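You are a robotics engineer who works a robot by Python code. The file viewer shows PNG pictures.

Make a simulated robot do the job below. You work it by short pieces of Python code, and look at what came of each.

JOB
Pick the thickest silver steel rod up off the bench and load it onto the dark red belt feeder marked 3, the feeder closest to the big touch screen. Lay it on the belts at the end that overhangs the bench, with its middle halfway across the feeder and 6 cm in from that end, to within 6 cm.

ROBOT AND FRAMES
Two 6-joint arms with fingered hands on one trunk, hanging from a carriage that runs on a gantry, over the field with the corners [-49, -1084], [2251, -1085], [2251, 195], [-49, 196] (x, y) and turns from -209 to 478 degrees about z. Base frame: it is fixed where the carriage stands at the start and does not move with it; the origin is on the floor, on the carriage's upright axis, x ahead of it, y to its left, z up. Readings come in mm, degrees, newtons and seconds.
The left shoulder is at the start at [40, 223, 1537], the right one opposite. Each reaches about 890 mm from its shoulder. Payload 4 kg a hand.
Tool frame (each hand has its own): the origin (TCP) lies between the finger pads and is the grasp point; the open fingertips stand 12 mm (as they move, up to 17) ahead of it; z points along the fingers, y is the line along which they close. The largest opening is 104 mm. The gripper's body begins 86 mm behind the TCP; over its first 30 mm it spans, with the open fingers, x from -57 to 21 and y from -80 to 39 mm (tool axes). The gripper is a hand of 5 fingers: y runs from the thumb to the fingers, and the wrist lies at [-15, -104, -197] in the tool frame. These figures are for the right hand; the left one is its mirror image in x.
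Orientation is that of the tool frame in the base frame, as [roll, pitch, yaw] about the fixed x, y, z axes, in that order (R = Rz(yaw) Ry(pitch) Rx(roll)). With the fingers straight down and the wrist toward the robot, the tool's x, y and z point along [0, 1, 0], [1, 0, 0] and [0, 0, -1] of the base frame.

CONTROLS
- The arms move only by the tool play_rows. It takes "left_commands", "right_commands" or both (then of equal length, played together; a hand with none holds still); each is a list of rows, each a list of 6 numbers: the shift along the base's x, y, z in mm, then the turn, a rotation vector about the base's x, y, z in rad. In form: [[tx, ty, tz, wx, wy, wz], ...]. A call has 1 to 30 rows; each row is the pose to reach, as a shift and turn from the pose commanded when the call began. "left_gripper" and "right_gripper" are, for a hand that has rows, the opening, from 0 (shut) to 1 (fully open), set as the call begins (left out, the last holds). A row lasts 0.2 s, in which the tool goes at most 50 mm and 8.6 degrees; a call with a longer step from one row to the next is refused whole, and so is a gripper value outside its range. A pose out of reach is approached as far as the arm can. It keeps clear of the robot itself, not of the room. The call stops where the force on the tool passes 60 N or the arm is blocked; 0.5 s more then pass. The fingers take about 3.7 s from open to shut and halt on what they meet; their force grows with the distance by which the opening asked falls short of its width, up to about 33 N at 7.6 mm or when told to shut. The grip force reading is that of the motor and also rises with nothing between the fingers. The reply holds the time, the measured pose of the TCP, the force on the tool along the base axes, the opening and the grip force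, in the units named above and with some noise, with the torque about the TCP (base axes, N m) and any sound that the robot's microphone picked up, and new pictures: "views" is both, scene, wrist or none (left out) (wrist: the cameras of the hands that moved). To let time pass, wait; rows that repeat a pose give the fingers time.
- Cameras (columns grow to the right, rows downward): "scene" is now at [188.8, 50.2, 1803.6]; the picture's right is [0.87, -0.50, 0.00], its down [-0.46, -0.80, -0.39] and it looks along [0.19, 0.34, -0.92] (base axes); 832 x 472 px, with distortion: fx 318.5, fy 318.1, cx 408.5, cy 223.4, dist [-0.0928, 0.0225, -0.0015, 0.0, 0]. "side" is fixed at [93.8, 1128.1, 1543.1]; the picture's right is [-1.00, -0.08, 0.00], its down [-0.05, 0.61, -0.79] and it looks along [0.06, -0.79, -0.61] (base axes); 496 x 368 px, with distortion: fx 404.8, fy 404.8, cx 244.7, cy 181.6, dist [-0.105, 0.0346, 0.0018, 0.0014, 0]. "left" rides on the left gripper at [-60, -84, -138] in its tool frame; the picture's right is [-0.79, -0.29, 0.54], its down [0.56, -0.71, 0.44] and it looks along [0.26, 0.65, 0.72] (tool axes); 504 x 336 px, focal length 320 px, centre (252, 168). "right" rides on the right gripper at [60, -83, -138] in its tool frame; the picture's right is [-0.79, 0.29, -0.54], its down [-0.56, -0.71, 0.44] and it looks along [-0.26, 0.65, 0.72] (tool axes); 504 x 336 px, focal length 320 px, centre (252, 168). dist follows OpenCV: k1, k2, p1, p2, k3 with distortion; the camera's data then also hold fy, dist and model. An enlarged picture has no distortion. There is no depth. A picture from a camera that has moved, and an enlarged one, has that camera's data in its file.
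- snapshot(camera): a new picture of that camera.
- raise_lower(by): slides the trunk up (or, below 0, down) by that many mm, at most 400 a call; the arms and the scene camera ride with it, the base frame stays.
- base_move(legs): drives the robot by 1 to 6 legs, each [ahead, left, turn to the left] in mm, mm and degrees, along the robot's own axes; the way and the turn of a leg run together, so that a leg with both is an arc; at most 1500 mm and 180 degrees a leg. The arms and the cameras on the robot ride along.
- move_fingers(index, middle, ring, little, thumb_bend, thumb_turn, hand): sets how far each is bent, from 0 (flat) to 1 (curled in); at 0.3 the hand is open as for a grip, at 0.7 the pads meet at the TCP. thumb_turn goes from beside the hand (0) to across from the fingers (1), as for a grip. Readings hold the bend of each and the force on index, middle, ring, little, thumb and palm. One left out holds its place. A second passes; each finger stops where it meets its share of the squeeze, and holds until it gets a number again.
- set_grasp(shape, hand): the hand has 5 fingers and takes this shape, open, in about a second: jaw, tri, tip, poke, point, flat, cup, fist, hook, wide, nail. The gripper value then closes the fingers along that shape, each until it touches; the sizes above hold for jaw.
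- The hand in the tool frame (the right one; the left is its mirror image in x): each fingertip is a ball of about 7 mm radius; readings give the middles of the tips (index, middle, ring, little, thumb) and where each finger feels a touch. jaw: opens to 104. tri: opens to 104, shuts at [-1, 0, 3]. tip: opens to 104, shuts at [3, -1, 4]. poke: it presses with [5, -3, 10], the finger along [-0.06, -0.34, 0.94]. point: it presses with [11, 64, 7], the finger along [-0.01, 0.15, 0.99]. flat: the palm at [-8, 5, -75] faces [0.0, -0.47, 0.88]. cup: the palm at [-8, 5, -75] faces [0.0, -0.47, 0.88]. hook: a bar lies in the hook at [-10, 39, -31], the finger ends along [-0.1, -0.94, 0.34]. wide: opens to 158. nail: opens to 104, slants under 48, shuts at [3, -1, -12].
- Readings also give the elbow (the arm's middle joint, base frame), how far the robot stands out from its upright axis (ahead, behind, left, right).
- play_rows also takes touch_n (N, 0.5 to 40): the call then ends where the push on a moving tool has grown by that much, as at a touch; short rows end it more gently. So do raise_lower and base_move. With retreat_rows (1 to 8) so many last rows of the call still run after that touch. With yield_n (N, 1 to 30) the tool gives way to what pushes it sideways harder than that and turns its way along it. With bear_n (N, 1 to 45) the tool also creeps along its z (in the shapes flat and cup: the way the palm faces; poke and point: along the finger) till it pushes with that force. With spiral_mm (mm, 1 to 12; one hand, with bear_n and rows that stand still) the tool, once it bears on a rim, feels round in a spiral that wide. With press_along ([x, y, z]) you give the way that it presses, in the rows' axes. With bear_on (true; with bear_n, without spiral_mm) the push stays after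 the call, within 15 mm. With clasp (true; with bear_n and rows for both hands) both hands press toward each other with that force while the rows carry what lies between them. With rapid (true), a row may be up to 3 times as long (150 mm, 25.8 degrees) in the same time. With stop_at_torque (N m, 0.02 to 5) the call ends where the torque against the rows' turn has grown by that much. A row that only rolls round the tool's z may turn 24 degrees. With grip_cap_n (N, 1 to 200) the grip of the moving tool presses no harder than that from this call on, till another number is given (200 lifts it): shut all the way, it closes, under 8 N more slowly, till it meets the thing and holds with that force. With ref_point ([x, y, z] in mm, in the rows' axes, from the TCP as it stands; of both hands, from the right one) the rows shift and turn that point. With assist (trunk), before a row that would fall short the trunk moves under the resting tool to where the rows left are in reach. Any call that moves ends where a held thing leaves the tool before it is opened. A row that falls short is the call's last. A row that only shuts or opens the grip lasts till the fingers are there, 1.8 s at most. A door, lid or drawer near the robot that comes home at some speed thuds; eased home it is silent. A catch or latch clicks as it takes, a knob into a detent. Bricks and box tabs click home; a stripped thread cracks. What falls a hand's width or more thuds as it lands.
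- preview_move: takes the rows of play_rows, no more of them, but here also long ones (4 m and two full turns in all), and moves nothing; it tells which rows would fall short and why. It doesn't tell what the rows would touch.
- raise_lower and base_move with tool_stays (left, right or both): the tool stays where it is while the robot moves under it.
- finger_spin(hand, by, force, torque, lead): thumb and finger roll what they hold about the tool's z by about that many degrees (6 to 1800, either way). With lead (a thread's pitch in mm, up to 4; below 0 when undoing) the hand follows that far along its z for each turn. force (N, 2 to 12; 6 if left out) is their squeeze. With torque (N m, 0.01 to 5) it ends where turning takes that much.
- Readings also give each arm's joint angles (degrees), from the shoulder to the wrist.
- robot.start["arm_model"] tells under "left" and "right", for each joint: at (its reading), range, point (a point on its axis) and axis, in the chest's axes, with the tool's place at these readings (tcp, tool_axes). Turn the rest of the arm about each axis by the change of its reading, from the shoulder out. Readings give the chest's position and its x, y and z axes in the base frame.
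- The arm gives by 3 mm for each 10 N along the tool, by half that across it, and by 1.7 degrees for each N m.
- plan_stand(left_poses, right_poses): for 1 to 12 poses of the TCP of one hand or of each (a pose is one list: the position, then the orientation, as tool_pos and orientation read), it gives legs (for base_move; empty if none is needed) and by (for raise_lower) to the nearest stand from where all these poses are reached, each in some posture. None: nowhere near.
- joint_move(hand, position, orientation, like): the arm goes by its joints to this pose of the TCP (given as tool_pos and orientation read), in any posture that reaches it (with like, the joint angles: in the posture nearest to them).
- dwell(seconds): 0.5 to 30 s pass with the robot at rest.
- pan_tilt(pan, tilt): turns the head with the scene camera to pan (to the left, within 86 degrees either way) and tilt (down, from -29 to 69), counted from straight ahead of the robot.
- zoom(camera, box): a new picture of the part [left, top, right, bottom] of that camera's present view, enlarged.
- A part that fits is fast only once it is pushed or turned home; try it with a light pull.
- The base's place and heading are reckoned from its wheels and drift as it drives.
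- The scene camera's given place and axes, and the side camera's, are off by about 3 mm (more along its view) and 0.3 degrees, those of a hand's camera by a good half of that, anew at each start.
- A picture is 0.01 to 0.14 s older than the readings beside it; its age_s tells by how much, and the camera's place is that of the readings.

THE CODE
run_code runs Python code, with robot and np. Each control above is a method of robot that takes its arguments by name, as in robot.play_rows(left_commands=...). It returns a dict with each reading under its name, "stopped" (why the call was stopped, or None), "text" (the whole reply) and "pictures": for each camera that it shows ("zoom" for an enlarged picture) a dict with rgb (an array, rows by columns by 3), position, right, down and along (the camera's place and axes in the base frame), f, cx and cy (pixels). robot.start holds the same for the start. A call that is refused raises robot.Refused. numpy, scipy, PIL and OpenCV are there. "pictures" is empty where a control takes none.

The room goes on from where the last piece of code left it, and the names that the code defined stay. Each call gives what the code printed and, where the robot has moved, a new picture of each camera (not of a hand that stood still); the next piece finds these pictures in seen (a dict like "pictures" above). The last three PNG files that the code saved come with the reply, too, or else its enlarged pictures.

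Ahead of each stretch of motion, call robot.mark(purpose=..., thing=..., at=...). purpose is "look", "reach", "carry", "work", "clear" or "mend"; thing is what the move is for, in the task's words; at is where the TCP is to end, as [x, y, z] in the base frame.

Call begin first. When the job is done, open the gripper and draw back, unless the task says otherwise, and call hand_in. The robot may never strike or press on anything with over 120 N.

Request:
begin()

```text
The code runs in /workdir/runs/start0.
t: 0.0
left_tool_pos: [278.7, 352.7, 1113.1]
left_orientation: [-179.9, 0.0, 90.1]
left_contact_force: [0.3, -0.6, -0.7]
left_moment: [-0.02, -0.02, -0.02]
left_gripper_width: 103.6
left_grasp_force: 0.1
left_shape: jaw
left_bend: [0.3, 0.3, 0.3, 0.3, 0.3, 0.98]
left_finger forces: [0.0, 0.0, 0.0, 0.0, 0.0, 0.0]
left_fingertips: [[-11.8, 58.4, 3.5], [10.0, 59.2, 4.4], [31.0, 58.6, 0.5], [55.1, 54.8, -18.0], [0.1, -58.7, 1.7]]
left_joint angles: [-51.4, 50.8, 0.0, 137.8, 1.7, -48.9, 49.7]
left_elbow: [-113.3, 489.3, 1375.9]
right_tool_pos: [617.0, 86.8, 982.3]
right_orientation: [179.9, -0.1, 90.0]
right_contact_force: [0.3, -0.1, 1.1]
right_moment: [0.02, 0.01, -0.05]
right_gripper_width: 103.6
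right_grasp_force: 0.0
right_shape: jaw
right_bend: [0.3, 0.3, 0.3, 0.3, 0.3, 0.98]
right_finger forces: [0.1, 0.0, 0.0, 0.0, 0.1, 0.0]
right_fingertips: [[10.6, 58.3, 2.7], [-9.5, 58.3, 3.7], [-31.1, 58.6, 0.6], [-54.5, 55.3, -18.0], [-0.1, -58.5, 1.4]]
right_joint angles: [52.0, -22.5, 0.0, 9.3, 137.2, 32.9, -136.1]
right_elbow: [309.0, -89.9, 1366.0]
trunk travel left (down, up): [-710.0, 90.0]
robot x, y, heading: [-2.1, -0.7, 0.3]
stands out: [693.0, 188.0, 572.0, 295.0]
chest position: [1.1, 0.6, 1537.7]
chest axes: [[1.0, 0.0, 0.0], [0.0, 1.0, 0.0], [0.0, 0.0, 1.0]]
head pan, tilt: [60.2, 67.3]
at 0 s; pictures: scene, right, left, side
```

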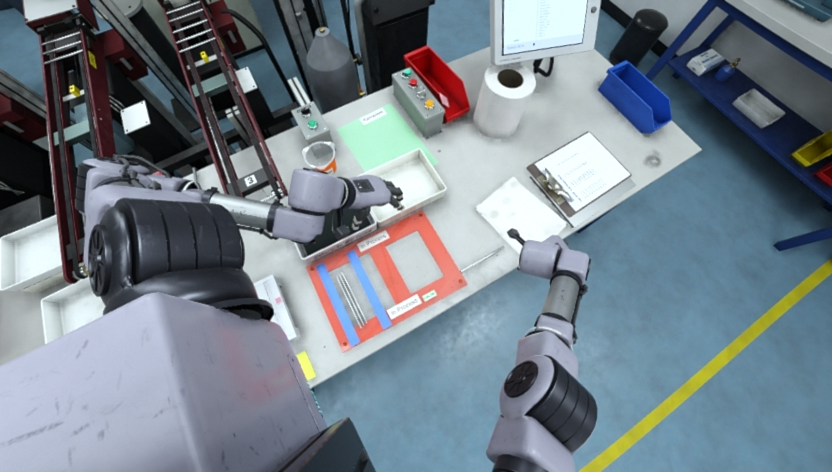

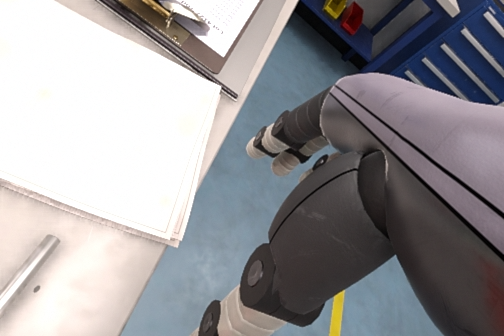

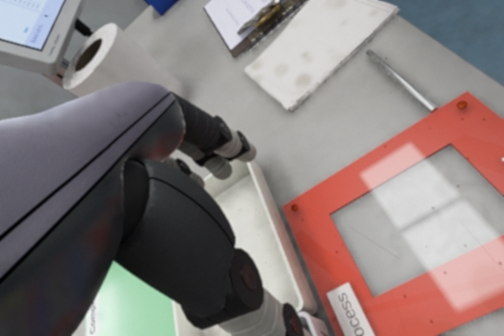

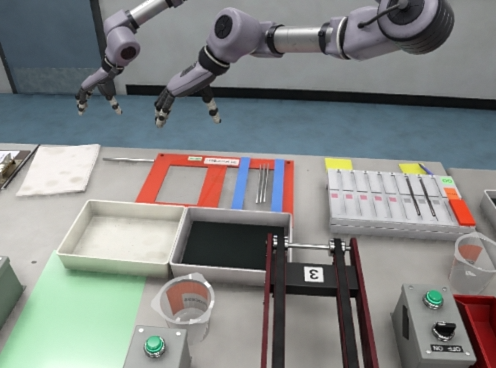

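```python
print(robot.start.keys())
for k,v in robot.start['pictures'].items():
    print(k,{a:b for a,b in v.items() if a!='rgb'})
print(robot.start['arm_model'])
z1=robot.zoom(camera='scene',box=[300,200,520,360])
z2=robot.zoom(camera='side',box=[80,130,320,230])
z3=robot.zoom(camera='side',box=[240,200,400,368])
print({a:b for a,b in z1['pictures']['zoom'].items() if a!='rgb'}, z1['pictures']['zoom']['rgb'].shape)
```

```text
dict_keys(['stopped', 'text', 't', 'left_tool_pos', 'left_orientation', 'left_contact_force', 'left_moment', 'left_gripper_width', 'left_grasp_force', 'left_shape', 'left_bend', 'left_finger forces', 'left_fingertips', 'left_joint angles', 'left_elbow', 'right_tool_pos', 'right_orientation', 'right_contact_force', 'right_moment', 'right_gripper_width', 'right_grasp_force', 'right_shape', 'right_bend', 'right_finger forces', 'right_fingertips', 'right_joint angles', 'right_elbow', 'trunk travel left (down, up)', 'robot x, y, heading', 'stands out', 'chest position', 'chest axes', 'head pan, tilt', 'pictures', 'arm_model'])
scene {'position': array([ 188.8,   50.2, 1803.6]), 'right': array([ 0.8679, -0.4968,  0.    ]), 'down': array([-0.4582, -0.8006, -0.3861]), 'along': array([ 0.1918,  0.3351, -0.9225]), 'f': 318.5, 'cx': 408.5, 'cy': 223.4, 'fy': 318.1, 'dist': array([-0.0928,  0.0225, -0.0015,  0.    ,  0.    ]), 'model': 'radial', 'age_s': 0.082}
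right {'position': array([ 533.4,  147.2, 1119.3]), 'right': array([ 0.2892, -0.7892,  0.5417]), 'down': array([-0.7065, -0.5578, -0.4357]), 'along': array([ 0.646 , -0.2567, -0.7189]), 'f': 319.6, 'cx': 252.0, 'cy': 168.0, 'age_s': 0.082}
left {'position': array([ 194.6,  292.7, 1249.4]), 'right': array([-0.288 , -0.7883, -0.5437]), 'down': array([-0.7056,  0.5585, -0.436 ]), 'along': array([ 0.6474,  0.2581, -0.7171]), 'f': 319.6, 'cx': 252.0, 'cy': 168.0, 'age_s': 0.093}
side {'position': array([  93.8, 1128.1, 1543.1]), 'right': array([-0.9968, -0.0796,  0.    ]), 'down': array([-0.0487,  0.6097, -0.7911]), 'along': array([ 0.063 , -0.7886, -0.6117]), 'f': 404.8, 'cx': 244.7, 'cy': 181.6, 'fy': 404.8, 'dist': array([-0.105 ,  0.0346,  0.0018,  0.0014,  0.    ]), 'model': 'radial', 'age_s': 0.088}
{'left': {'at': [-51.36, 50.83, 0.0, 137.83, 1.68, -48.88, 49.71], 'range': [[-66.0, 170.0], [-23.0, 147.0], [0.0, 0.0], [2.0, 144.0], [-164.0, 164.0], [-115.0, 115.0], [-172.0, 172.0]], 'point': [[40.0, 152.3, 0.0], [40.0, 223.0, 0.0], [-10.9, 303.0, -40.7], [-110.9, 489.8, -159.3], [-29.3, 448.8, -207.8], [173.6, 368.5, -227.9], [206.7, 368.5, -271.8]], 'axis': [[0.0, -1.0, 0.0], [0.6244, 0.0, -0.7811], [0.0, 0.0, 0.0], [-0.6056, -0.6316, -0.4841], [-0.7848, 0.5746, 0.2322], [-0.6092, -0.6466, -0.4591], [-0.6018, -0.0001, 0.7986]], 'slides': [False, False, False, False, False, False, False], 'tcp': [278.1, 353.6, -425.1], 'tool_axes': [[0.0, 1.0, 0.0001], [1.0, 0.0, 0.0], [0.0, 0.0001, -1.0]]}, 'right': {'at': [51.98, -22.48, 0.0, 9.29, 137.21, 32.95, -136.06], 'range': [[-66.0, 170.0], [-23.0, 147.0], [0.0, 0.0], [2.0, 144.0], [-164.0, 164.0], [-115.0, 115.0], [-172.0, 172.0]], 'point': [[40.0, -152.4, 0.0], [40.0, -223.0, 0.0], [115.1, -183.5, -58.7], [309.1, -91.4, -172.0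], [375.1, -52.2, -241.3], [512.2, 72.1, -358.7], [545.3, 72.1, -402.6]], 'axis': [[0.0, -1.0, 0.0], [-0.616, 0.0, -0.7878], [0.0, 0.0, 0.0], [0.3012, -0.924, -0.2355], [0.8178, 0.3774, -0.4346], [-0.5542, 0.72, -0.4176], [0.6018, -0.0001, -0.7987]], 'slides': [False, False, False, False, False, False, False], 'tcp': [616.6, 87.1, -555.9], 'tool_axes': [[0.0, 1.0, -0.0001], [1.0, 0.0, 0.0], [0.0, -0.0001, -1.0]]}}
{'position': array([ 188.8,   50.2, 1803.6]), 'right': array([ 0.8679, -0.4968,  0.    ]), 'down': array([-0.4582, -0.8006, -0.3861]), 'along': array([ 0.1918,  0.3351, -0.9225]), 'f': 915.9, 'cx': 411.4, 'cy': 68.0, 'age_s': 0.082} (474, 832, 3)
at 0 s; pictures: 002_zoom.png, 003_zoom.png, 004_zoom.png
```

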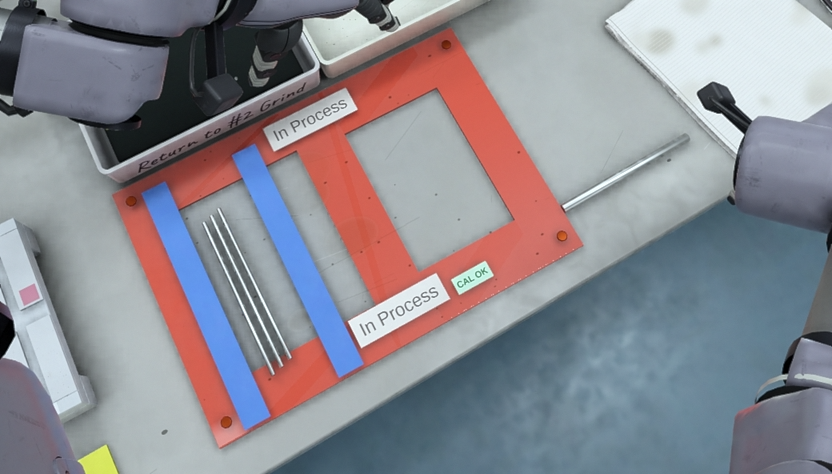

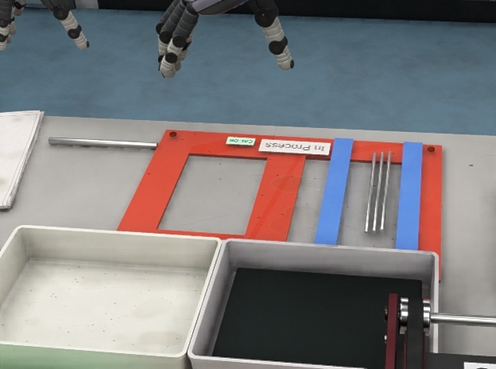

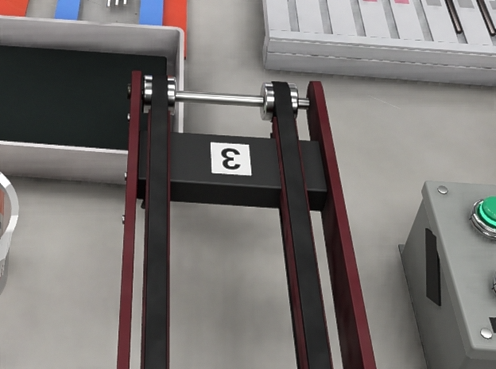

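```python
import cv2
from PIL import Image
def Z(cam,box,name=None):
    r=robot.zoom(camera=cam,box=box); p=r['pictures']['zoom']
    if name: Image.fromarray(p['rgb']).save(name)
    return p
za=Z('scene',[130,0,350,220],'a.png')
zb=Z('side',[315,150,485,245],'b.png')
zc=Z('scene',[445,235,520,280],'c.png')
for p in (za,zb,zc): print({a:b for a,b in p.items() if a!='rgb'},p['rgb'].shape)
```

```text
{'position': array([ 188.8,   50.2, 1803.6]), 'right': array([ 0.8679, -0.4968,  0.    ]), 'down': array([-0.4582, -0.8006, -0.3861]), 'along': array([ 0.1918,  0.3351, -0.9225]), 'f': 626.5, 'cx': 773.3, 'cy': 479.8, 'age_s': 0.082} (474, 832, 3)
{'position': array([  93.8, 1128.1, 1543.1]), 'right': array([-0.9968, -0.0796,  0.    ]), 'down': array([-0.0487,  0.6097, -0.7911]), 'along': array([ 0.063 , -0.7886, -0.6117]), 'f': 1127.1, 'cx': -196.4, 'cy': 139.2, 'age_s': 0.088} (369, 496, 3)
{'position': array([ 188.8,   50.2, 1803.6]), 'right': array([ 0.8679, -0.4968,  0.    ]), 'down': array([-0.4582, -0.8006, -0.3861]), 'along': array([ 0.1918,  0.3351, -0.9225]), 'f': 3283.5, 'cx': -356.0, 'cy': -120.2, 'age_s': 0.082} (474, 832, 3)
at 0 s; pictures: a.png, b.png, c.png
```

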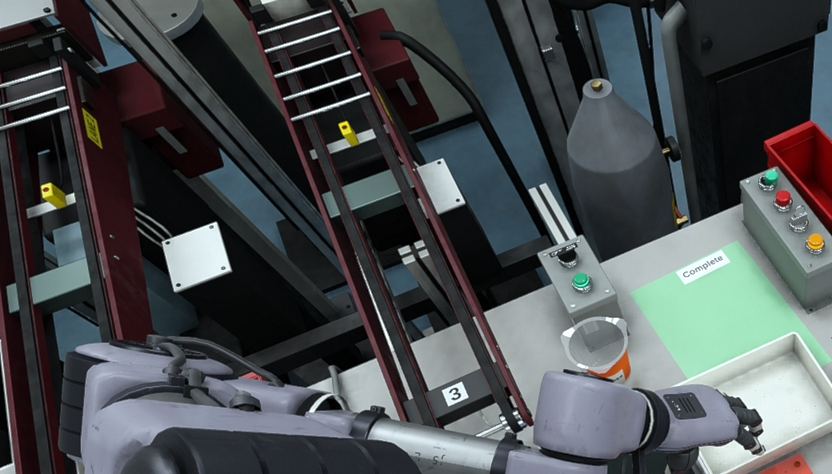

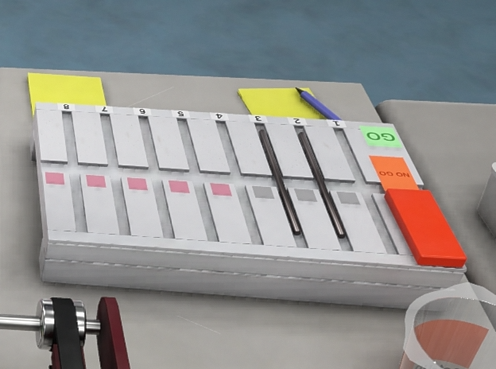

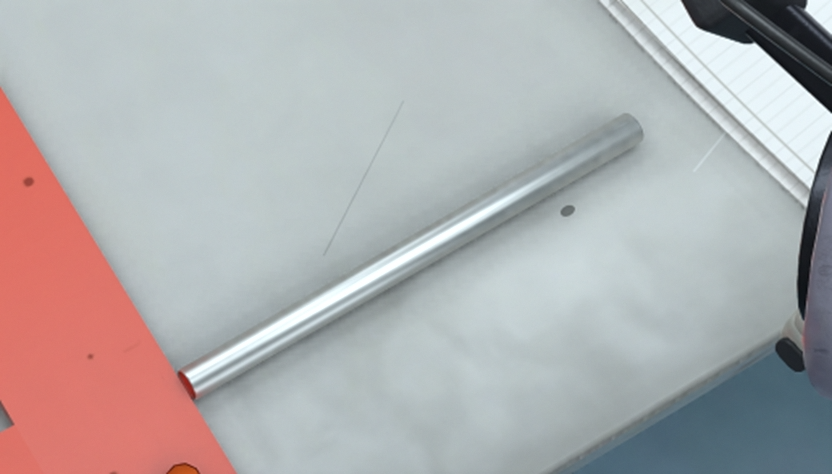

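```python
zd=Z('side',[95,140,175,180],'a.png')
ze=Z('side',[255,220,375,310],'b.png')
zf=Z('scene',[210,150,310,215],'c.png')
for p in (zd,ze,zf): print({a:b for a,b in p.items() if a!='rgb'},p['rgb'].shape)
```

```text
{'position': array([  93.8, 1128.1, 1543.1]), 'right': array([-0.9968, -0.0796,  0.    ]), 'down': array([-0.0487,  0.6097, -0.7911]), 'along': array([ 0.063 , -0.7886, -0.6117]), 'f': 2437.7, 'cx': 917.3, 'cy': 316.9, 'age_s': 0.088} (369, 496, 3)
{'position': array([  93.8, 1128.1, 1543.1]), 'right': array([-0.9968, -0.0796,  0.    ]), 'down': array([-0.0487,  0.6097, -0.7911]), 'along': array([ 0.063 , -0.7886, -0.6117]), 'f': 1618.1, 'cx': -37.9, 'cy': -153.7, 'age_s': 0.088} (369, 496, 3)
{'position': array([ 188.8,   50.2, 1803.6]), 'right': array([ 0.8679, -0.4968,  0.    ]), 'down': array([-0.4582, -0.8006, -0.3861]), 'along': array([ 0.1918,  0.3351, -0.9225]), 'f': 2227.0, 'cx': 1484.9, 'cy': 532.6, 'age_s': 0.082} (474, 832, 3)
at 0 s; pictures: a.png, b.png, c.png
```

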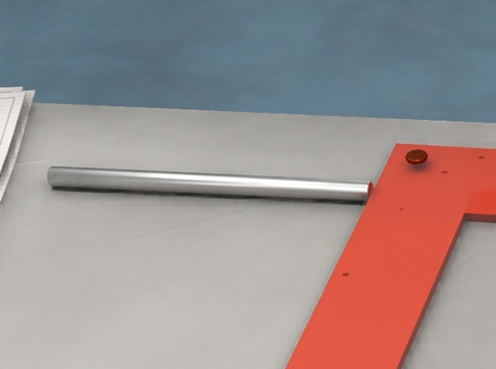

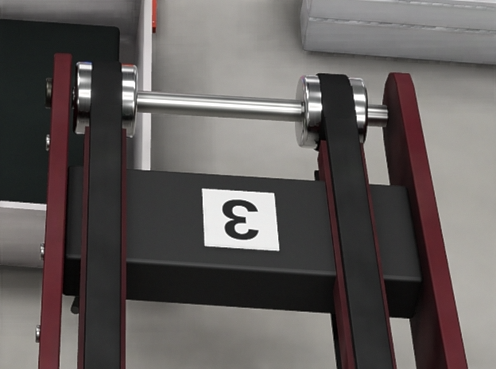

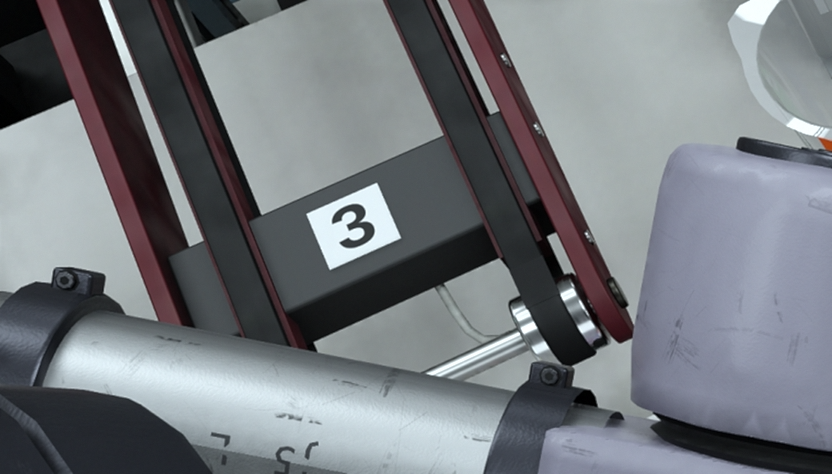

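```python
zg=Z('right',[0,215,150,335],'a.png')
zh=Z('left',[345,30,495,130],'b.png')
zi=Z('scene',[150,0,260,90],'c.png')
for p in (zg,zh,zi): print({a:b for a,b in p.items() if a!='rgb'},p['rgb'].shape)
```

```text
{'position': array([ 533.4,  147.2, 1119.3]), 'right': array([ 0.2892, -0.7892,  0.5417]), 'down': array([-0.7065, -0.5578, -0.4357]), 'along': array([ 0.646 , -0.2567, -0.7189]), 'f': 895.0, 'cx': 705.6, 'cy': -131.6, 'age_s': 0.082} (336, 504, 3)
{'position': array([ 194.6,  292.7, 1249.4]), 'right': array([-0.288 , -0.7883, -0.5437]), 'down': array([-0.7056,  0.5585, -0.436 ]), 'along': array([ 0.6474,  0.2581, -0.7171]), 'f': 1074.0, 'cx': -312.5, 'cy': 463.7, 'age_s': 0.093} (336, 504, 3)
{'position': array([ 188.8,   50.2, 1803.6]), 'right': array([ 0.8679, -0.4968,  0.    ]), 'down': array([-0.4582, -0.8006, -0.3861]), 'along': array([ 0.1918,  0.3351, -0.9225]), 'f': 1436.2, 'cx': 1397.7, 'cy': 1095.8, 'age_s': 0.082} (474, 832, 3)
at 0 s; pictures: a.png, b.png, c.png
```

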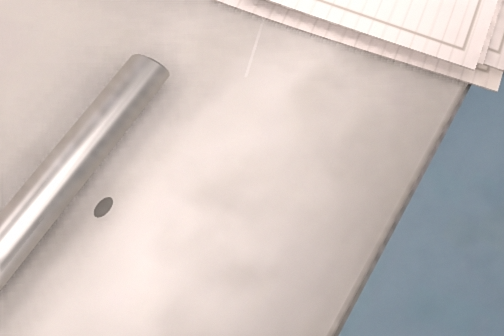

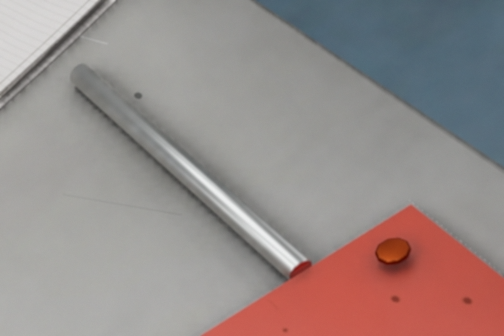

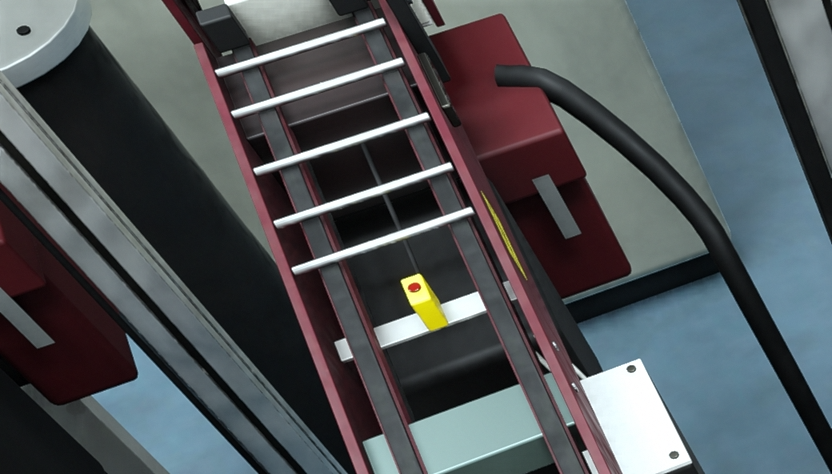

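```python
def ray(p,u,v):
    if 'dist' in p:
        K=np.array([[p['f'],0,p['cx']],[0,p.get('fy',p['f']),p['cy']],[0,0,1.]])
        x,y=cv2.undistortPoints(np.array([[[u,v]]],float),K,np.array(p['dist'],float))[0,0]
    else: x,y=(u-p['cx'])/p['f'],(v-p['cy'])/p['f']
    d=x*p['right']+y*p['down']+p['along']
    return np.array(p['position'],float),d/np.linalg.norm(d)
def tri(*obs):
    A=np.zeros((3,3));b=np.zeros(3);rs=[ray(*o) for o in obs]
    for o,d in rs:
        M=np.eye(3)-np.outer(d,d);A+=M;b+=M@o
    X=np.linalg.solve(A,b)
    return X.round(1),[round(float(np.linalg.norm(np.cross(X-o,d))),1) for o,d in rs]
def onz(p,u,v,z):
    o,d=ray(p,u,v);return (o+d*(z-o[2])/d[2]).round(1)
def proj(p,X):
    q=np.array(X,float)-p['position'];x,y,z=q@p['right'],q@p['down'],q@p['along']
    x/=z;y/=z
    if 'dist' in p:
        k1,k2,p1,p2,k3=p['dist'];r=x*x+y*y;s=1+k1*r+k2*r*r
        x,y=x*s+2*p1*x*y+p2*(r+2*x*x),y*s+p1*(r+2*y*y)+2*p2*x*y
    return np.array([p['cx']+p['f']*x,p['cy']+p.get('fy',p['f'])*y])
print('rod far end',tri((zc,633,127),(zd,50,177),(zg,151,67),(zh,81,74)))
print('rod frame end',tri((zc,186,386),(zd,370,191),(zh,300,269)))
print('spot',tri((zc,567.5,211),(zg,103,207),(zh,138,96)))
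print('scratch end',tri((zc,694,171),(zg,246,76),(zh,108,43),(zd,49,161)))
print('scratch2 a',tri((zc,403,101),(zh,65,194),(zd,131,237)))
print('scratch2 b',tri((zc,324,255),(zh,181,214),(zd,247,209)))
print('frame spot',tri((zc,28,182),(zh,285,330),(zd,346,274)))
print('frame spot2',tri((zc,90,356),(zh,395,299),(zd,401,209)))
print('label')
for a,b in [((306,214),(279,251)),((377,183),(204,246)),((401,238),(202,188)),((330,270),(275,193))]:
    print(tri((zf,*a),(ze,*b)))
print('shaft at pulley (right)',tri((zf,522,340),(ze,138,102)))
print('rail end',tri((zf,625,340),(ze,63,56)))
```

```text
rod far end (array([601.4, 172.7, 862.9]), [1.7, 2.4, 1.7, 1.0])
rod frame end (array([440.3, 174.2, 865.3]), [1.1, 2.7, 1.6])
spot (array([572.2, 162.1, 857.8]), [0.8, 1.6, 0.9])
scratch end (array([610.9, 153.1, 859.1]), [1.4, 2.0, 1.3, 3.2])
scratch2 a (array([546.2, 215.2, 860.7]), [1.9, 0.3, 2.2])
scratch2 b (array([498.4, 187.5, 860.6]), [1.7, 1.0, 2.7])
frame spot (array([429.4, 225.3, 866.9]), [23.4, 32.3, 13.1])
frame spot2 (array([416. , 180.8, 867.8]), [14.9, 20.6, 8.0])
label
(array([   1.7,  701. , 1012. ]), [2.6, 2.6])
(array([  31.8,  700.8, 1011.8]), [2.6, 2.6])
(array([  31.7,  670.6, 1012.1]), [2.7, 2.7])
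(array([   1.4,  670.9, 1011.9]), [2.9, 2.9])
shaft at pulley (right) (array([ 56.6, 610.7, 998.9]), [2.0, 2.0])
rail end (array([  92.5,  587.4, 1002.3]), [2.8, 2.8])
at 0 s; pictures: none, as the robot has not moved
```

```python
def up(p,name,s=2):
    Image.fromarray(p['rgb']).resize((p['rgb'].shape[1]*s,p['rgb'].shape[0]*s),Image.LANCZOS).save(name)
zj=Z('side',[255,225,315,285]); up(zj,'a.png')
zk=Z('side',[315,225,375,285]); up(zk,'b.png')
zl=Z('side',[250,270,390,368]); up(zl,'c.png')
for p in (zj,zk,zl): print({a:b for a,b in p.items() if a in('f','cx','cy')},p['rgb'].shape)
```

```text
{'f': 2456.7, 'cx': 1.6, 'cy': -263.8} (369, 496, 3)
{'f': 2432.9, 'cx': -361.2, 'cy': -261.7} (369, 496, 3)
{'f': 1390.3, 'cx': -18.3, 'cy': -297.9} (369, 496, 3)
at 0 s; pictures: a.png, b.png, c.png
```

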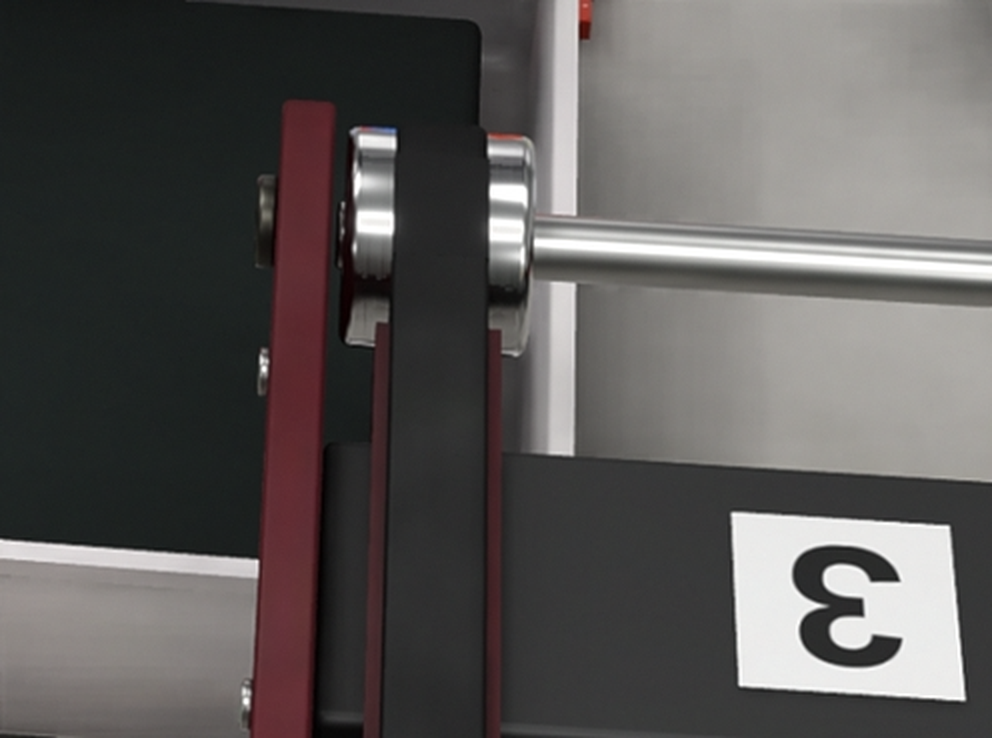

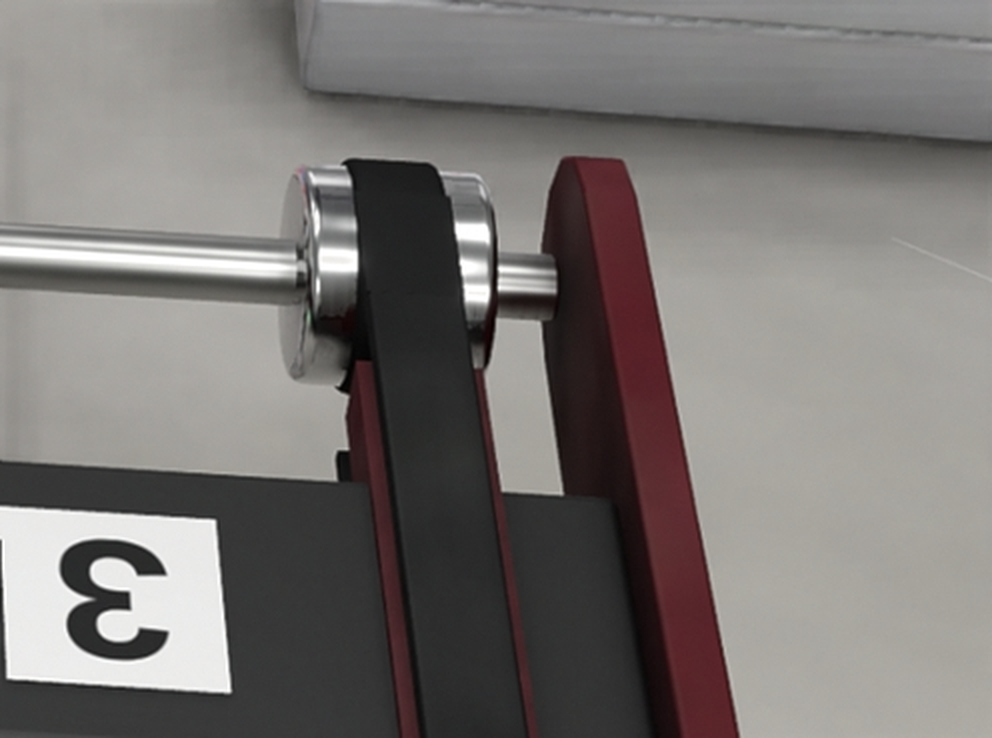

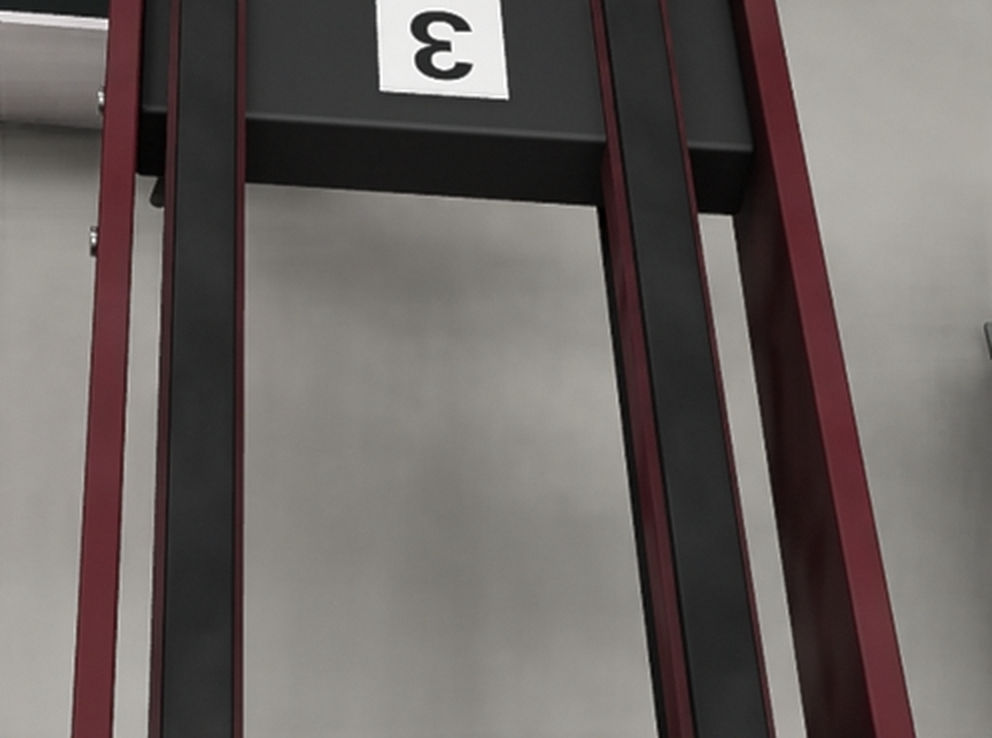

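```python
zm=Z('scene',[258,165,298,205],'a.png')
zn=Z('scene',[212,160,252,200],'b.png')
zo=Z('scene',[175,60,285,170],'c.png')
for p in (zm,zn,zo): print({a:b for a,b in p.items() if a in('f','cx','cy')},p['rgb'].shape)
```

```text
{'f': 3674.2, 'cx': 1948.3, 'cy': 688.1} (474, 832, 3)
{'f': 3608.2, 'cx': 2477.9, 'cy': 743.8} (474, 832, 3)
{'f': 1255.4, 'cx': 1155.0, 'cy': 687.2} (474, 832, 3)
at 0 s; pictures: a.png, b.png, c.png
```

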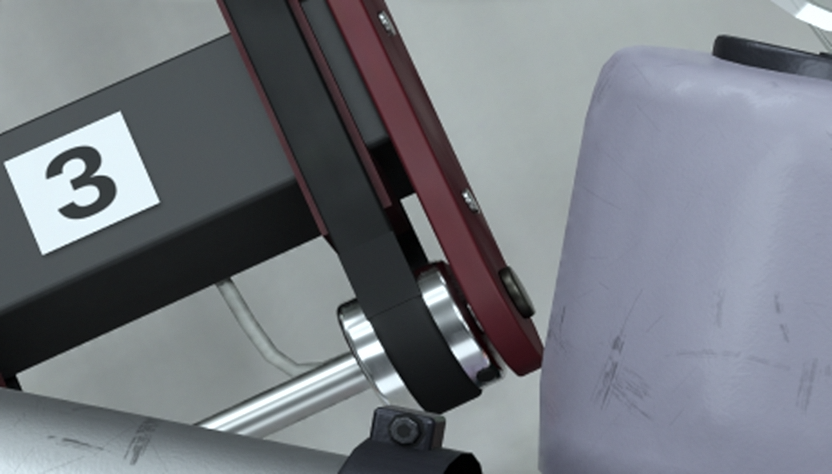

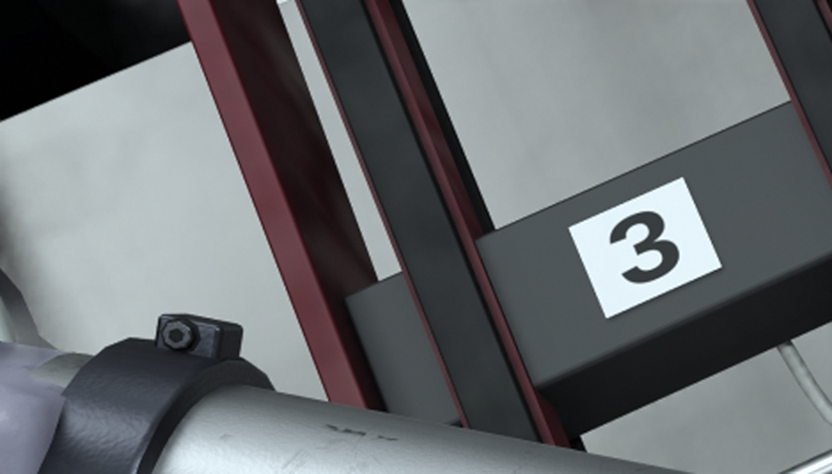

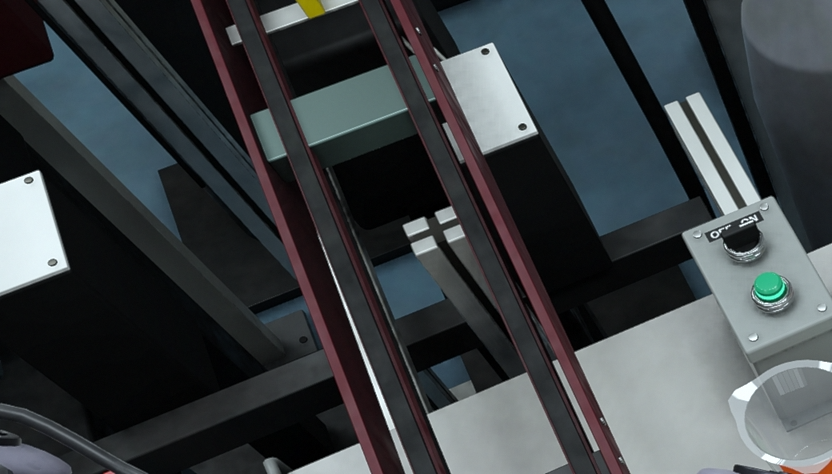

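```python
print('support corner in',tri((zm,323,235),(zj,501/2,331/2)))
print('support corner out',tri((zm,388,207),(zj,378/2,323/2)))
print('bolt big',tri((zm,518,292),(zj,262/2,220/2)))
print('bolt small1',tri((zm,471,201),(zj,262/2,371/2)))
print('bolt small2',tri((zm,387,22),(zj,246/2,705/2)))
print('pulley-top crease in',tri((zm,368,319),(zj,487/2,255/2)))
# block top at z=1012
print('block/left rail (side)',onz(zk,612/2,498/2,1012),onz(zl,752/2,148/2,1012))
print('block/left rail (scene)',onz(zn,346,297,1012))
print('block/right rail (side)',onz(zj,326/2,444/2,1012),onz(zl,141/2,106/2,1012))
print('block edges (scene)',onz(zn,478,239,1012),onz(zn,535,389,1012),onz(zm,295,178,1012),onz(zm,230,34,1012))
for z in (1018,1022,1026,1030):
    print(z)
    print(' right rail top side',onz(zl,73/2,730/2,z),onz(zl,112/2,730/2,z),onz(zj,256/2,650/2,z),onz(zj,316/2,650/2,z))
    print(' left rail top side',onz(zl,875/2,730/2,z),onz(zl,913/2,730/2,z),onz(zk,680/2,730/2,z),onz(zk,737/2,730/2,z))
    print(' left rail top scene',onz(zn,177,0,z),onz(zn,208,0,z),onz(zn,330,401,z),onz(zn,364,401,z))
    print(' right rail top scene',onz(zm,328,0,z),onz(zm,360,0,z))
    print(' belts side',onz(zl,163/2,730/2,z),onz(zl,233/2,730/2,z),onz(zl,693/2,730/2,z),onz(zl,764/2,730/2,z))
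    print(' belts scene',onz(zm,229,0,z),onz(zm,285,0,z),onz(zn,302,0,z),onz(zn,360,0,z))
print('rods on feeder',onz(zi,293,271,1025),onz(zi,472,211,1025),onz(zi,216,74,1025),onz(zi,384,22,1025))
print('rod len', onz(zc,633,127,864),onz(zc,186,386,864),onz(zd,50,177,864),onz(zd,370,191,864),onz(zh,81,74,864),onz(zh,300,269,864))
print('rod dia',np.linalg.norm(onz(zc,178,371,864)-onz(zc,195,401,864)))
```

```text
support corner in (array([  63.6,  640.8, 1013.1]), [2.7, 2.7])
support corner out (array([  80.7,  640.4, 1013. ]), [2.2, 2.2])
bolt big (array([  98.4,  610.2, 1001.2]), [2.3, 2.3])
bolt small1 (array([  97.5,  640.4, 1001.3]), [2.5, 2.5])
bolt small2 (array([  97.6,  700.7, 1001.3]), [2.8, 2.8])
pulley-top crease in (array([  64.5,  618.6, 1005.3]), [1.9, 1.9])
block/left rail (side) [ -56.8  662.1 1012. ] [ -56.3  710.  1012. ]
block/left rail (scene) [ -50.4  708.8 1012. ]
block/right rail (side) [  85.4  662.6 1012. ] [  85.3  709.3 1012. ]
block edges (scene) [ -16.4  708.7 1012. ] [ -17.5  660.  1012. ] [  65.7  660.4 1012. ] [  65.9  708.5 1012. ]
1018
 right rail top side [  94.1  862.1 1018. ] [  86.6  861.5 1018. ] [  93.8  704.4 1018. ] [  85.9  703.8 1018. ]
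 left rail top side [ -58.6  849.9 1018. ] [ -65.8  849.3 1018. ] [ -58.7  706.7 1018. ] [ -66.2  706.1 1018. ]
 left rail top scene [ -60.2  811.6 1018. ] [ -53.3  807.6 1018. ] [ -60.7  677.1 1018. ] [ -53.4  673.  1018. ]
 right rail top scene [  91.7  700.8 1018. ] [  98.6  696.8 1018. ]
 belts side [  76.9  860.7 1018. ] [  63.6  859.6 1018. ] [ -24.   852.6 1018. ] [ -37.5  851.6 1018. ]
 belts scene [  70.1  713.2 1018. ] [  82.3  706.2 1018. ] [ -32.2  795.6 1018. ] [ -19.2  788.1 1018. ]
1022
 right rail top side [  94.1  864.1 1022. ] [  86.7  863.5 1022. ] [  93.8  707.6 1022. ] [  85.9  707.  1022. ]
 left rail top side [ -57.4  852.  1022. ] [ -64.6  851.4 1022. ] [ -57.5  709.9 1022. ] [ -65.   709.3 1022. ]
 left rail top scene [ -59.   807.7 1022. ] [ -52.   803.8 1022. ] [ -59.4  673.9 1022. ] [ -52.2  669.8 1022. ]
 right rail top scene [  92.2  697.5 1022. ] [  99.1  693.5 1022. ]
 belts side [  77.1  862.7 1022. ] [  63.8  861.7 1022. ] [ -23.1  854.7 1022. ] [ -36.5  853.7 1022. ]
 belts scene [  70.7  709.8 1022. ] [  82.8  702.9 1022. ] [ -31.1  791.8 1022. ] [ -18.1  784.4 1022. ]
1026
 right rail top side [  94.1  866.1 1026. ] [  86.7  865.5 1026. ] [  93.8  710.9 1026. ] [  86.   710.2 1026. ]
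 left rail top side [ -56.3  854.1 1026. ] [ -63.4  853.5 1026. ] [ -56.4  713.1 1026. ] [ -63.8  712.5 1026. ]
 left rail top scene [ -57.7  803.8 1026. ] [ -50.8  799.9 1026. ] [ -58.1  670.7 1026. ] [ -51.   666.6 1026. ]
 right rail top scene [  92.6  694.2 1026. ] [  99.6  690.2 1026. ]
 belts side [  77.2  864.8 1026. ] [  64.1  863.7 1026. ] [ -22.2  856.8 1026. ] [ -35.5  855.8 1026. ]
 belts scene [  71.3  706.4 1026. ] [  83.4  699.5 1026. ] [ -30.  788. 1026.] [ -17.1  780.6 1026. ]
1030
 right rail top side [  94.1  868.1 1030. ] [  86.8  867.6 1030. ] [  93.8  714.1 1030. ] [  86.   713.5 1030. ]
 left rail top side [ -55.1  856.2 1030. ] [ -62.2  855.7 1030. ] [ -55.2  716.3 1030. ] [ -62.6  715.7 1030. ]
 left rail top scene [ -56.4  800.  1030. ] [ -49.6  796.  1030. ] [ -56.9  667.5 1030. ] [ -49.7  663.5 1030. ]
 right rail top scene [  93.1  690.9 1030. ] [ 100.  687. 1030.]
 belts side [  77.3  866.8 1030. ] [  64.3  865.8 1030. ] [ -21.3  858.9 1030. ] [ -34.5  857.9 1030. ]
 belts scene [  71.9  703.1 1030. ] [  83.9  696.2 1030. ] [ -28.8  784.2 1030. ] [ -16.   776.8 1030. ]
rods on feeder [ -47.4 1357.9 1025. ] [  91.8 1356.4 1025. ] [ -47.2 1628.9 1025. ] [  92.7 1627.9 1025. ]
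rod len [602.3 173.8 864. ] [441.8 174.3 864. ] [598.  174.4 864. ] [438.  173.7 864. ] [600.2 174.1 864. ] [443.  173.7 864. ]
rod dia 9.918165152889898
at 0 s; pictures: none, as the robot has not moved
```

```python
def onx(p,u,v,x):
    o,d=ray(p,u,v);return (o+d*(x-o[0])/d[0]).round(1)
def enh(p,name,s=2,g=0.55,crop=None):
    a=p['rgb'] if crop is None else p['rgb'][crop[1]:crop[3],crop[0]:crop[2]]
    a=(255*(a/255.)**g).astype(np.uint8)
    Image.fromarray(a).resize((a.shape[1]*s,a.shape[0]*s),Image.BICUBIC).save(name)
enh(zk,'a.png',4,crop=(130,60,400,369))
enh(zm,'b.png',3,crop=(250,0,580,440))
a=zk['rgb'].astype(float)
for v in range(82,369,14):
    row=a[v]; red=row[:,0]-row[:,1]
    g=np.diff(row[:,1]); uo=300+np.argmax(g[300:400]); w=np.clip(g[uo-2:uo+3],0,None); uo=(np.arange(uo-2,uo+3)*w).sum()/w.sum()+1
    r=np.diff(row[:,0]); lo=int(uo)-36; ui=lo+np.argmax(r[lo:int(uo)-15]); w=np.clip(r[ui-2:ui+3],0,None); ui=(np.arange(ui-2,ui+3)*w).sum()/w.sum()+1
    print(v,round(ui,1),round(uo,1),onx(zk,ui,v+.5,-56.5),onx(zk,uo,v+.5,-64.5))
```

```text
82 288.7 312.6 [ -56.5  610.6 1025.6] [ -64.5  606.8 1022.4]
96 292.8 317.7 [ -56.5  617.7 1027.1] [ -64.5  614.7 1024.7]
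110 295.1 320.7 [ -56.5  623.2 1026.9] [ -64.5  620.6 1024.9]
124 297.5 323.4 [ -56.5  628.5 1026.8] [ -64.5  626.1 1024.9]
138 299.9 325.9 [ -56.5  633.8 1026.6] [ -64.5  631.4 1024.7]
152 302.5 328.6 [ -56.5  639.2 1026.6] [ -64.5  636.8 1024.7]
166 305.2 331.4 [ -56.5  644.7 1026.8] [ -64.5  642.2 1024.8]
180 307.4 333.9 [ -56.5  649.6 1026.4] [ -64.5  647.3 1024.6]
194 310.0 336.6 [ -56.5  654.8 1026.5] [ -64.5  652.6 1024.6]
208 312.6 339.5 [ -56.5  660.  1026.5] [ -64.5  657.8 1024.7]
222 314.8 342.0 [ -56.5  664.9 1026.3] [ -64.5  662.7 1024.6]
236 317.5 344.7 [ -56.5  670.  1026.4] [ -64.5  667.8 1024.6]
250 319.8 347.4 [ -56.5  674.7 1026.1] [ -64.5  672.8 1024.6]
264 322.3 350.0 [ -56.5  679.6 1026.1] [ -64.5  677.6 1024.5]
278 324.9 352.8 [ -56.5  684.5 1026.1] [ -64.5  682.5 1024.5]
292 327.3 355.4 [ -56.5  689.2 1026. ] [ -64.5  687.2 1024.5]
306 330.0 358.0 [ -56.5  694.  1026.1] [ -64.5  691.9 1024.3]
320 332.4 360.6 [ -56.5  698.6 1026. ] [ -64.5  696.5 1024.3]
334 334.9 363.5 [ -56.5  703.2 1026. ] [ -64.5  701.3 1024.4]
348 337.5 366.0 [ -56.5  707.8 1026.1] [ -64.5  705.7 1024.3]
362 339.9 368.8 [ -56.5  712.2 1025.9] [ -64.5  710.3 1024.3]
at 0 s; pictures: a.png, b.png
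```

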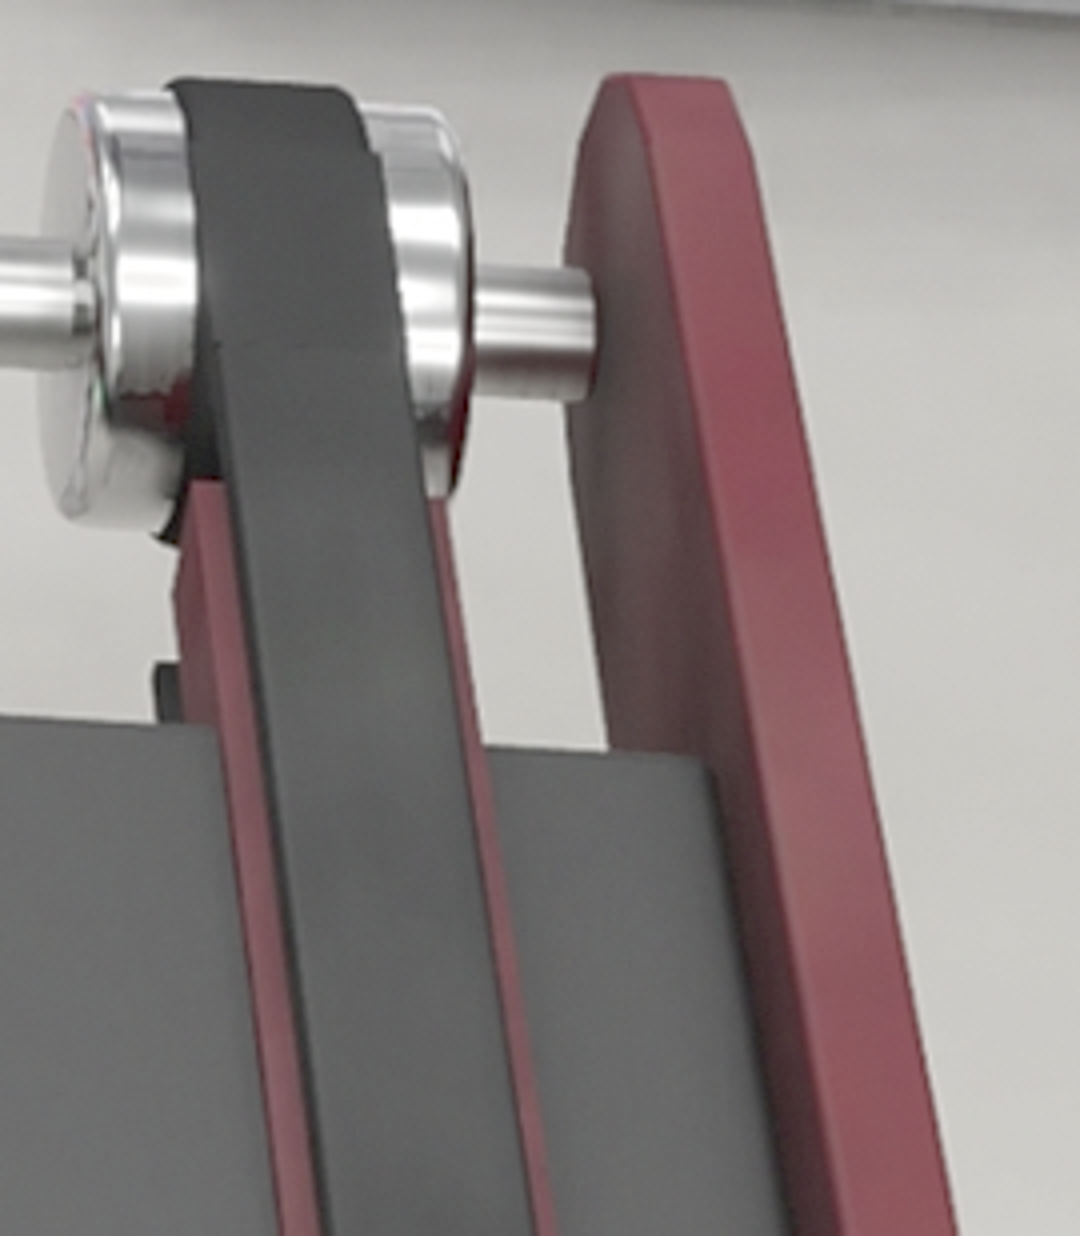

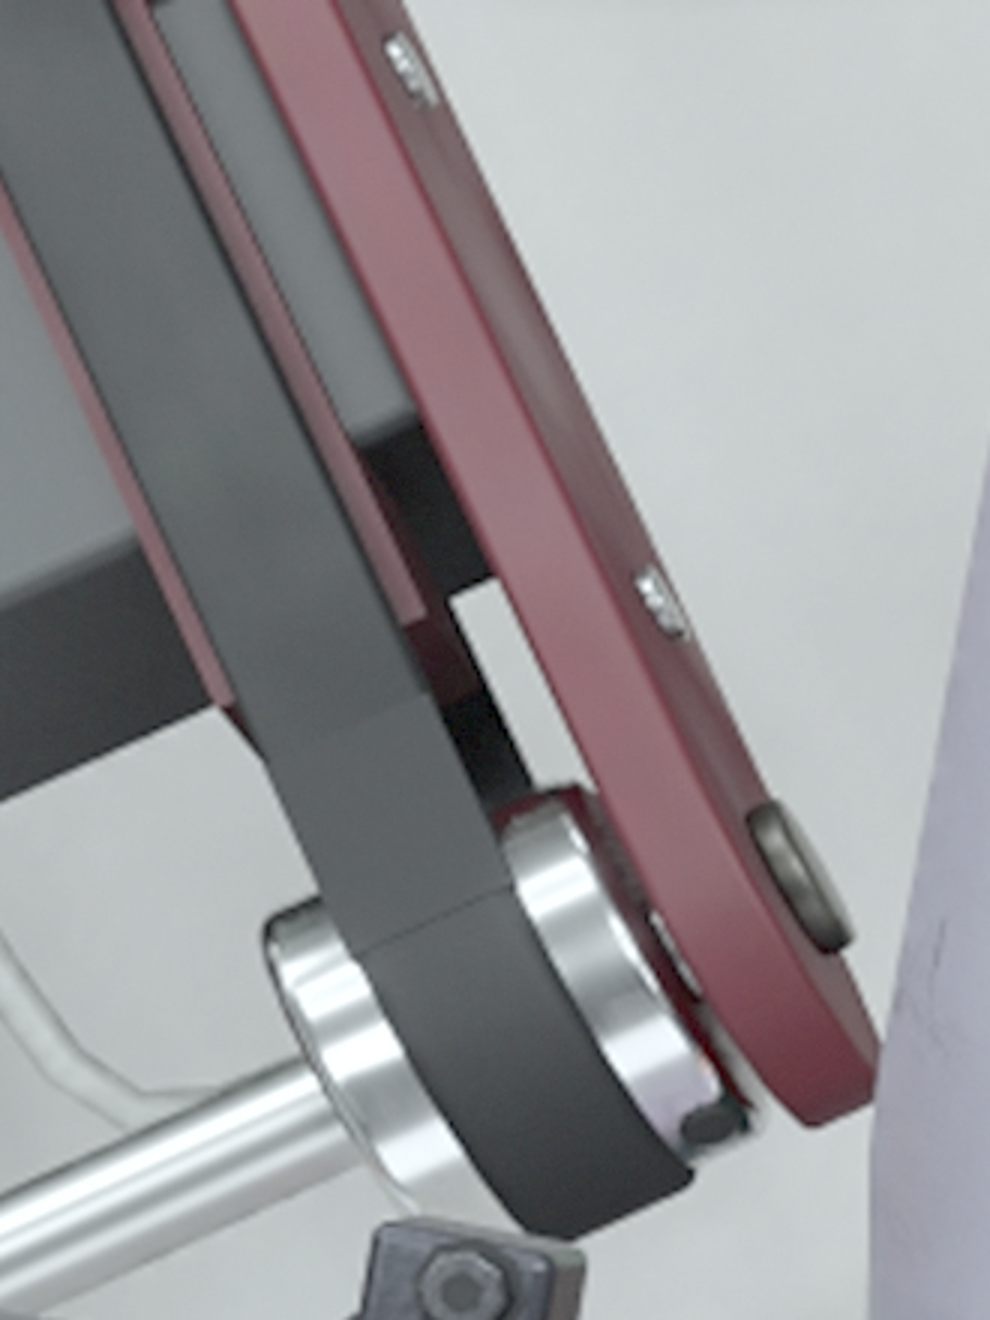

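```python
def pose(p,phi): return [*map(float,p),180.,0.,float(((phi+90+180)%360)-180)]
for hand in('right','left'):
    for g,pl in((90,131),(90,49),(-90,49),(-90,-49)):
        ps=[pose((521,174,855),g),pose((521,174,960),g),pose((17,665,1100),pl),pose((17,665,1010),pl)]
        try:
            r=robot.plan_stand(**{hand+'_poses':ps}); print(hand,g,pl,r['text'])
        except robot.Refused as e: print(hand,g,pl,'refused',e)
s=robot.snapshot(camera='scene')['pictures']['scene']; up(s,'a.png')
sd=robot.snapshot(camera='side')['pictures']['side']; up(sd,'b.png',3)
```

```text
right 90 131 legs: None
by: None
right 90 49 legs: None
by: None
right -90 49 legs: [[-49.1, -0.2, 0.0], [0.0, 0.0, 90.0]]
by: -100.0
right -90 -49 legs: None
by: None
left 90 131 legs: [[75.0, -75.0, 0.0], [0.0, 0.0, -30.0]]
by: -300.0
left 90 49 legs: [[-49.2, -75.2, 0.0], [0.0, 0.0, -30.0]]
by: -200.0
left -90 49 legs: [[0.0, 0.0, -30.0]]
by: -100.0
left -90 -49 legs: None
by: None
at 0 s; pictures: scene, side, a.png, b.png
```

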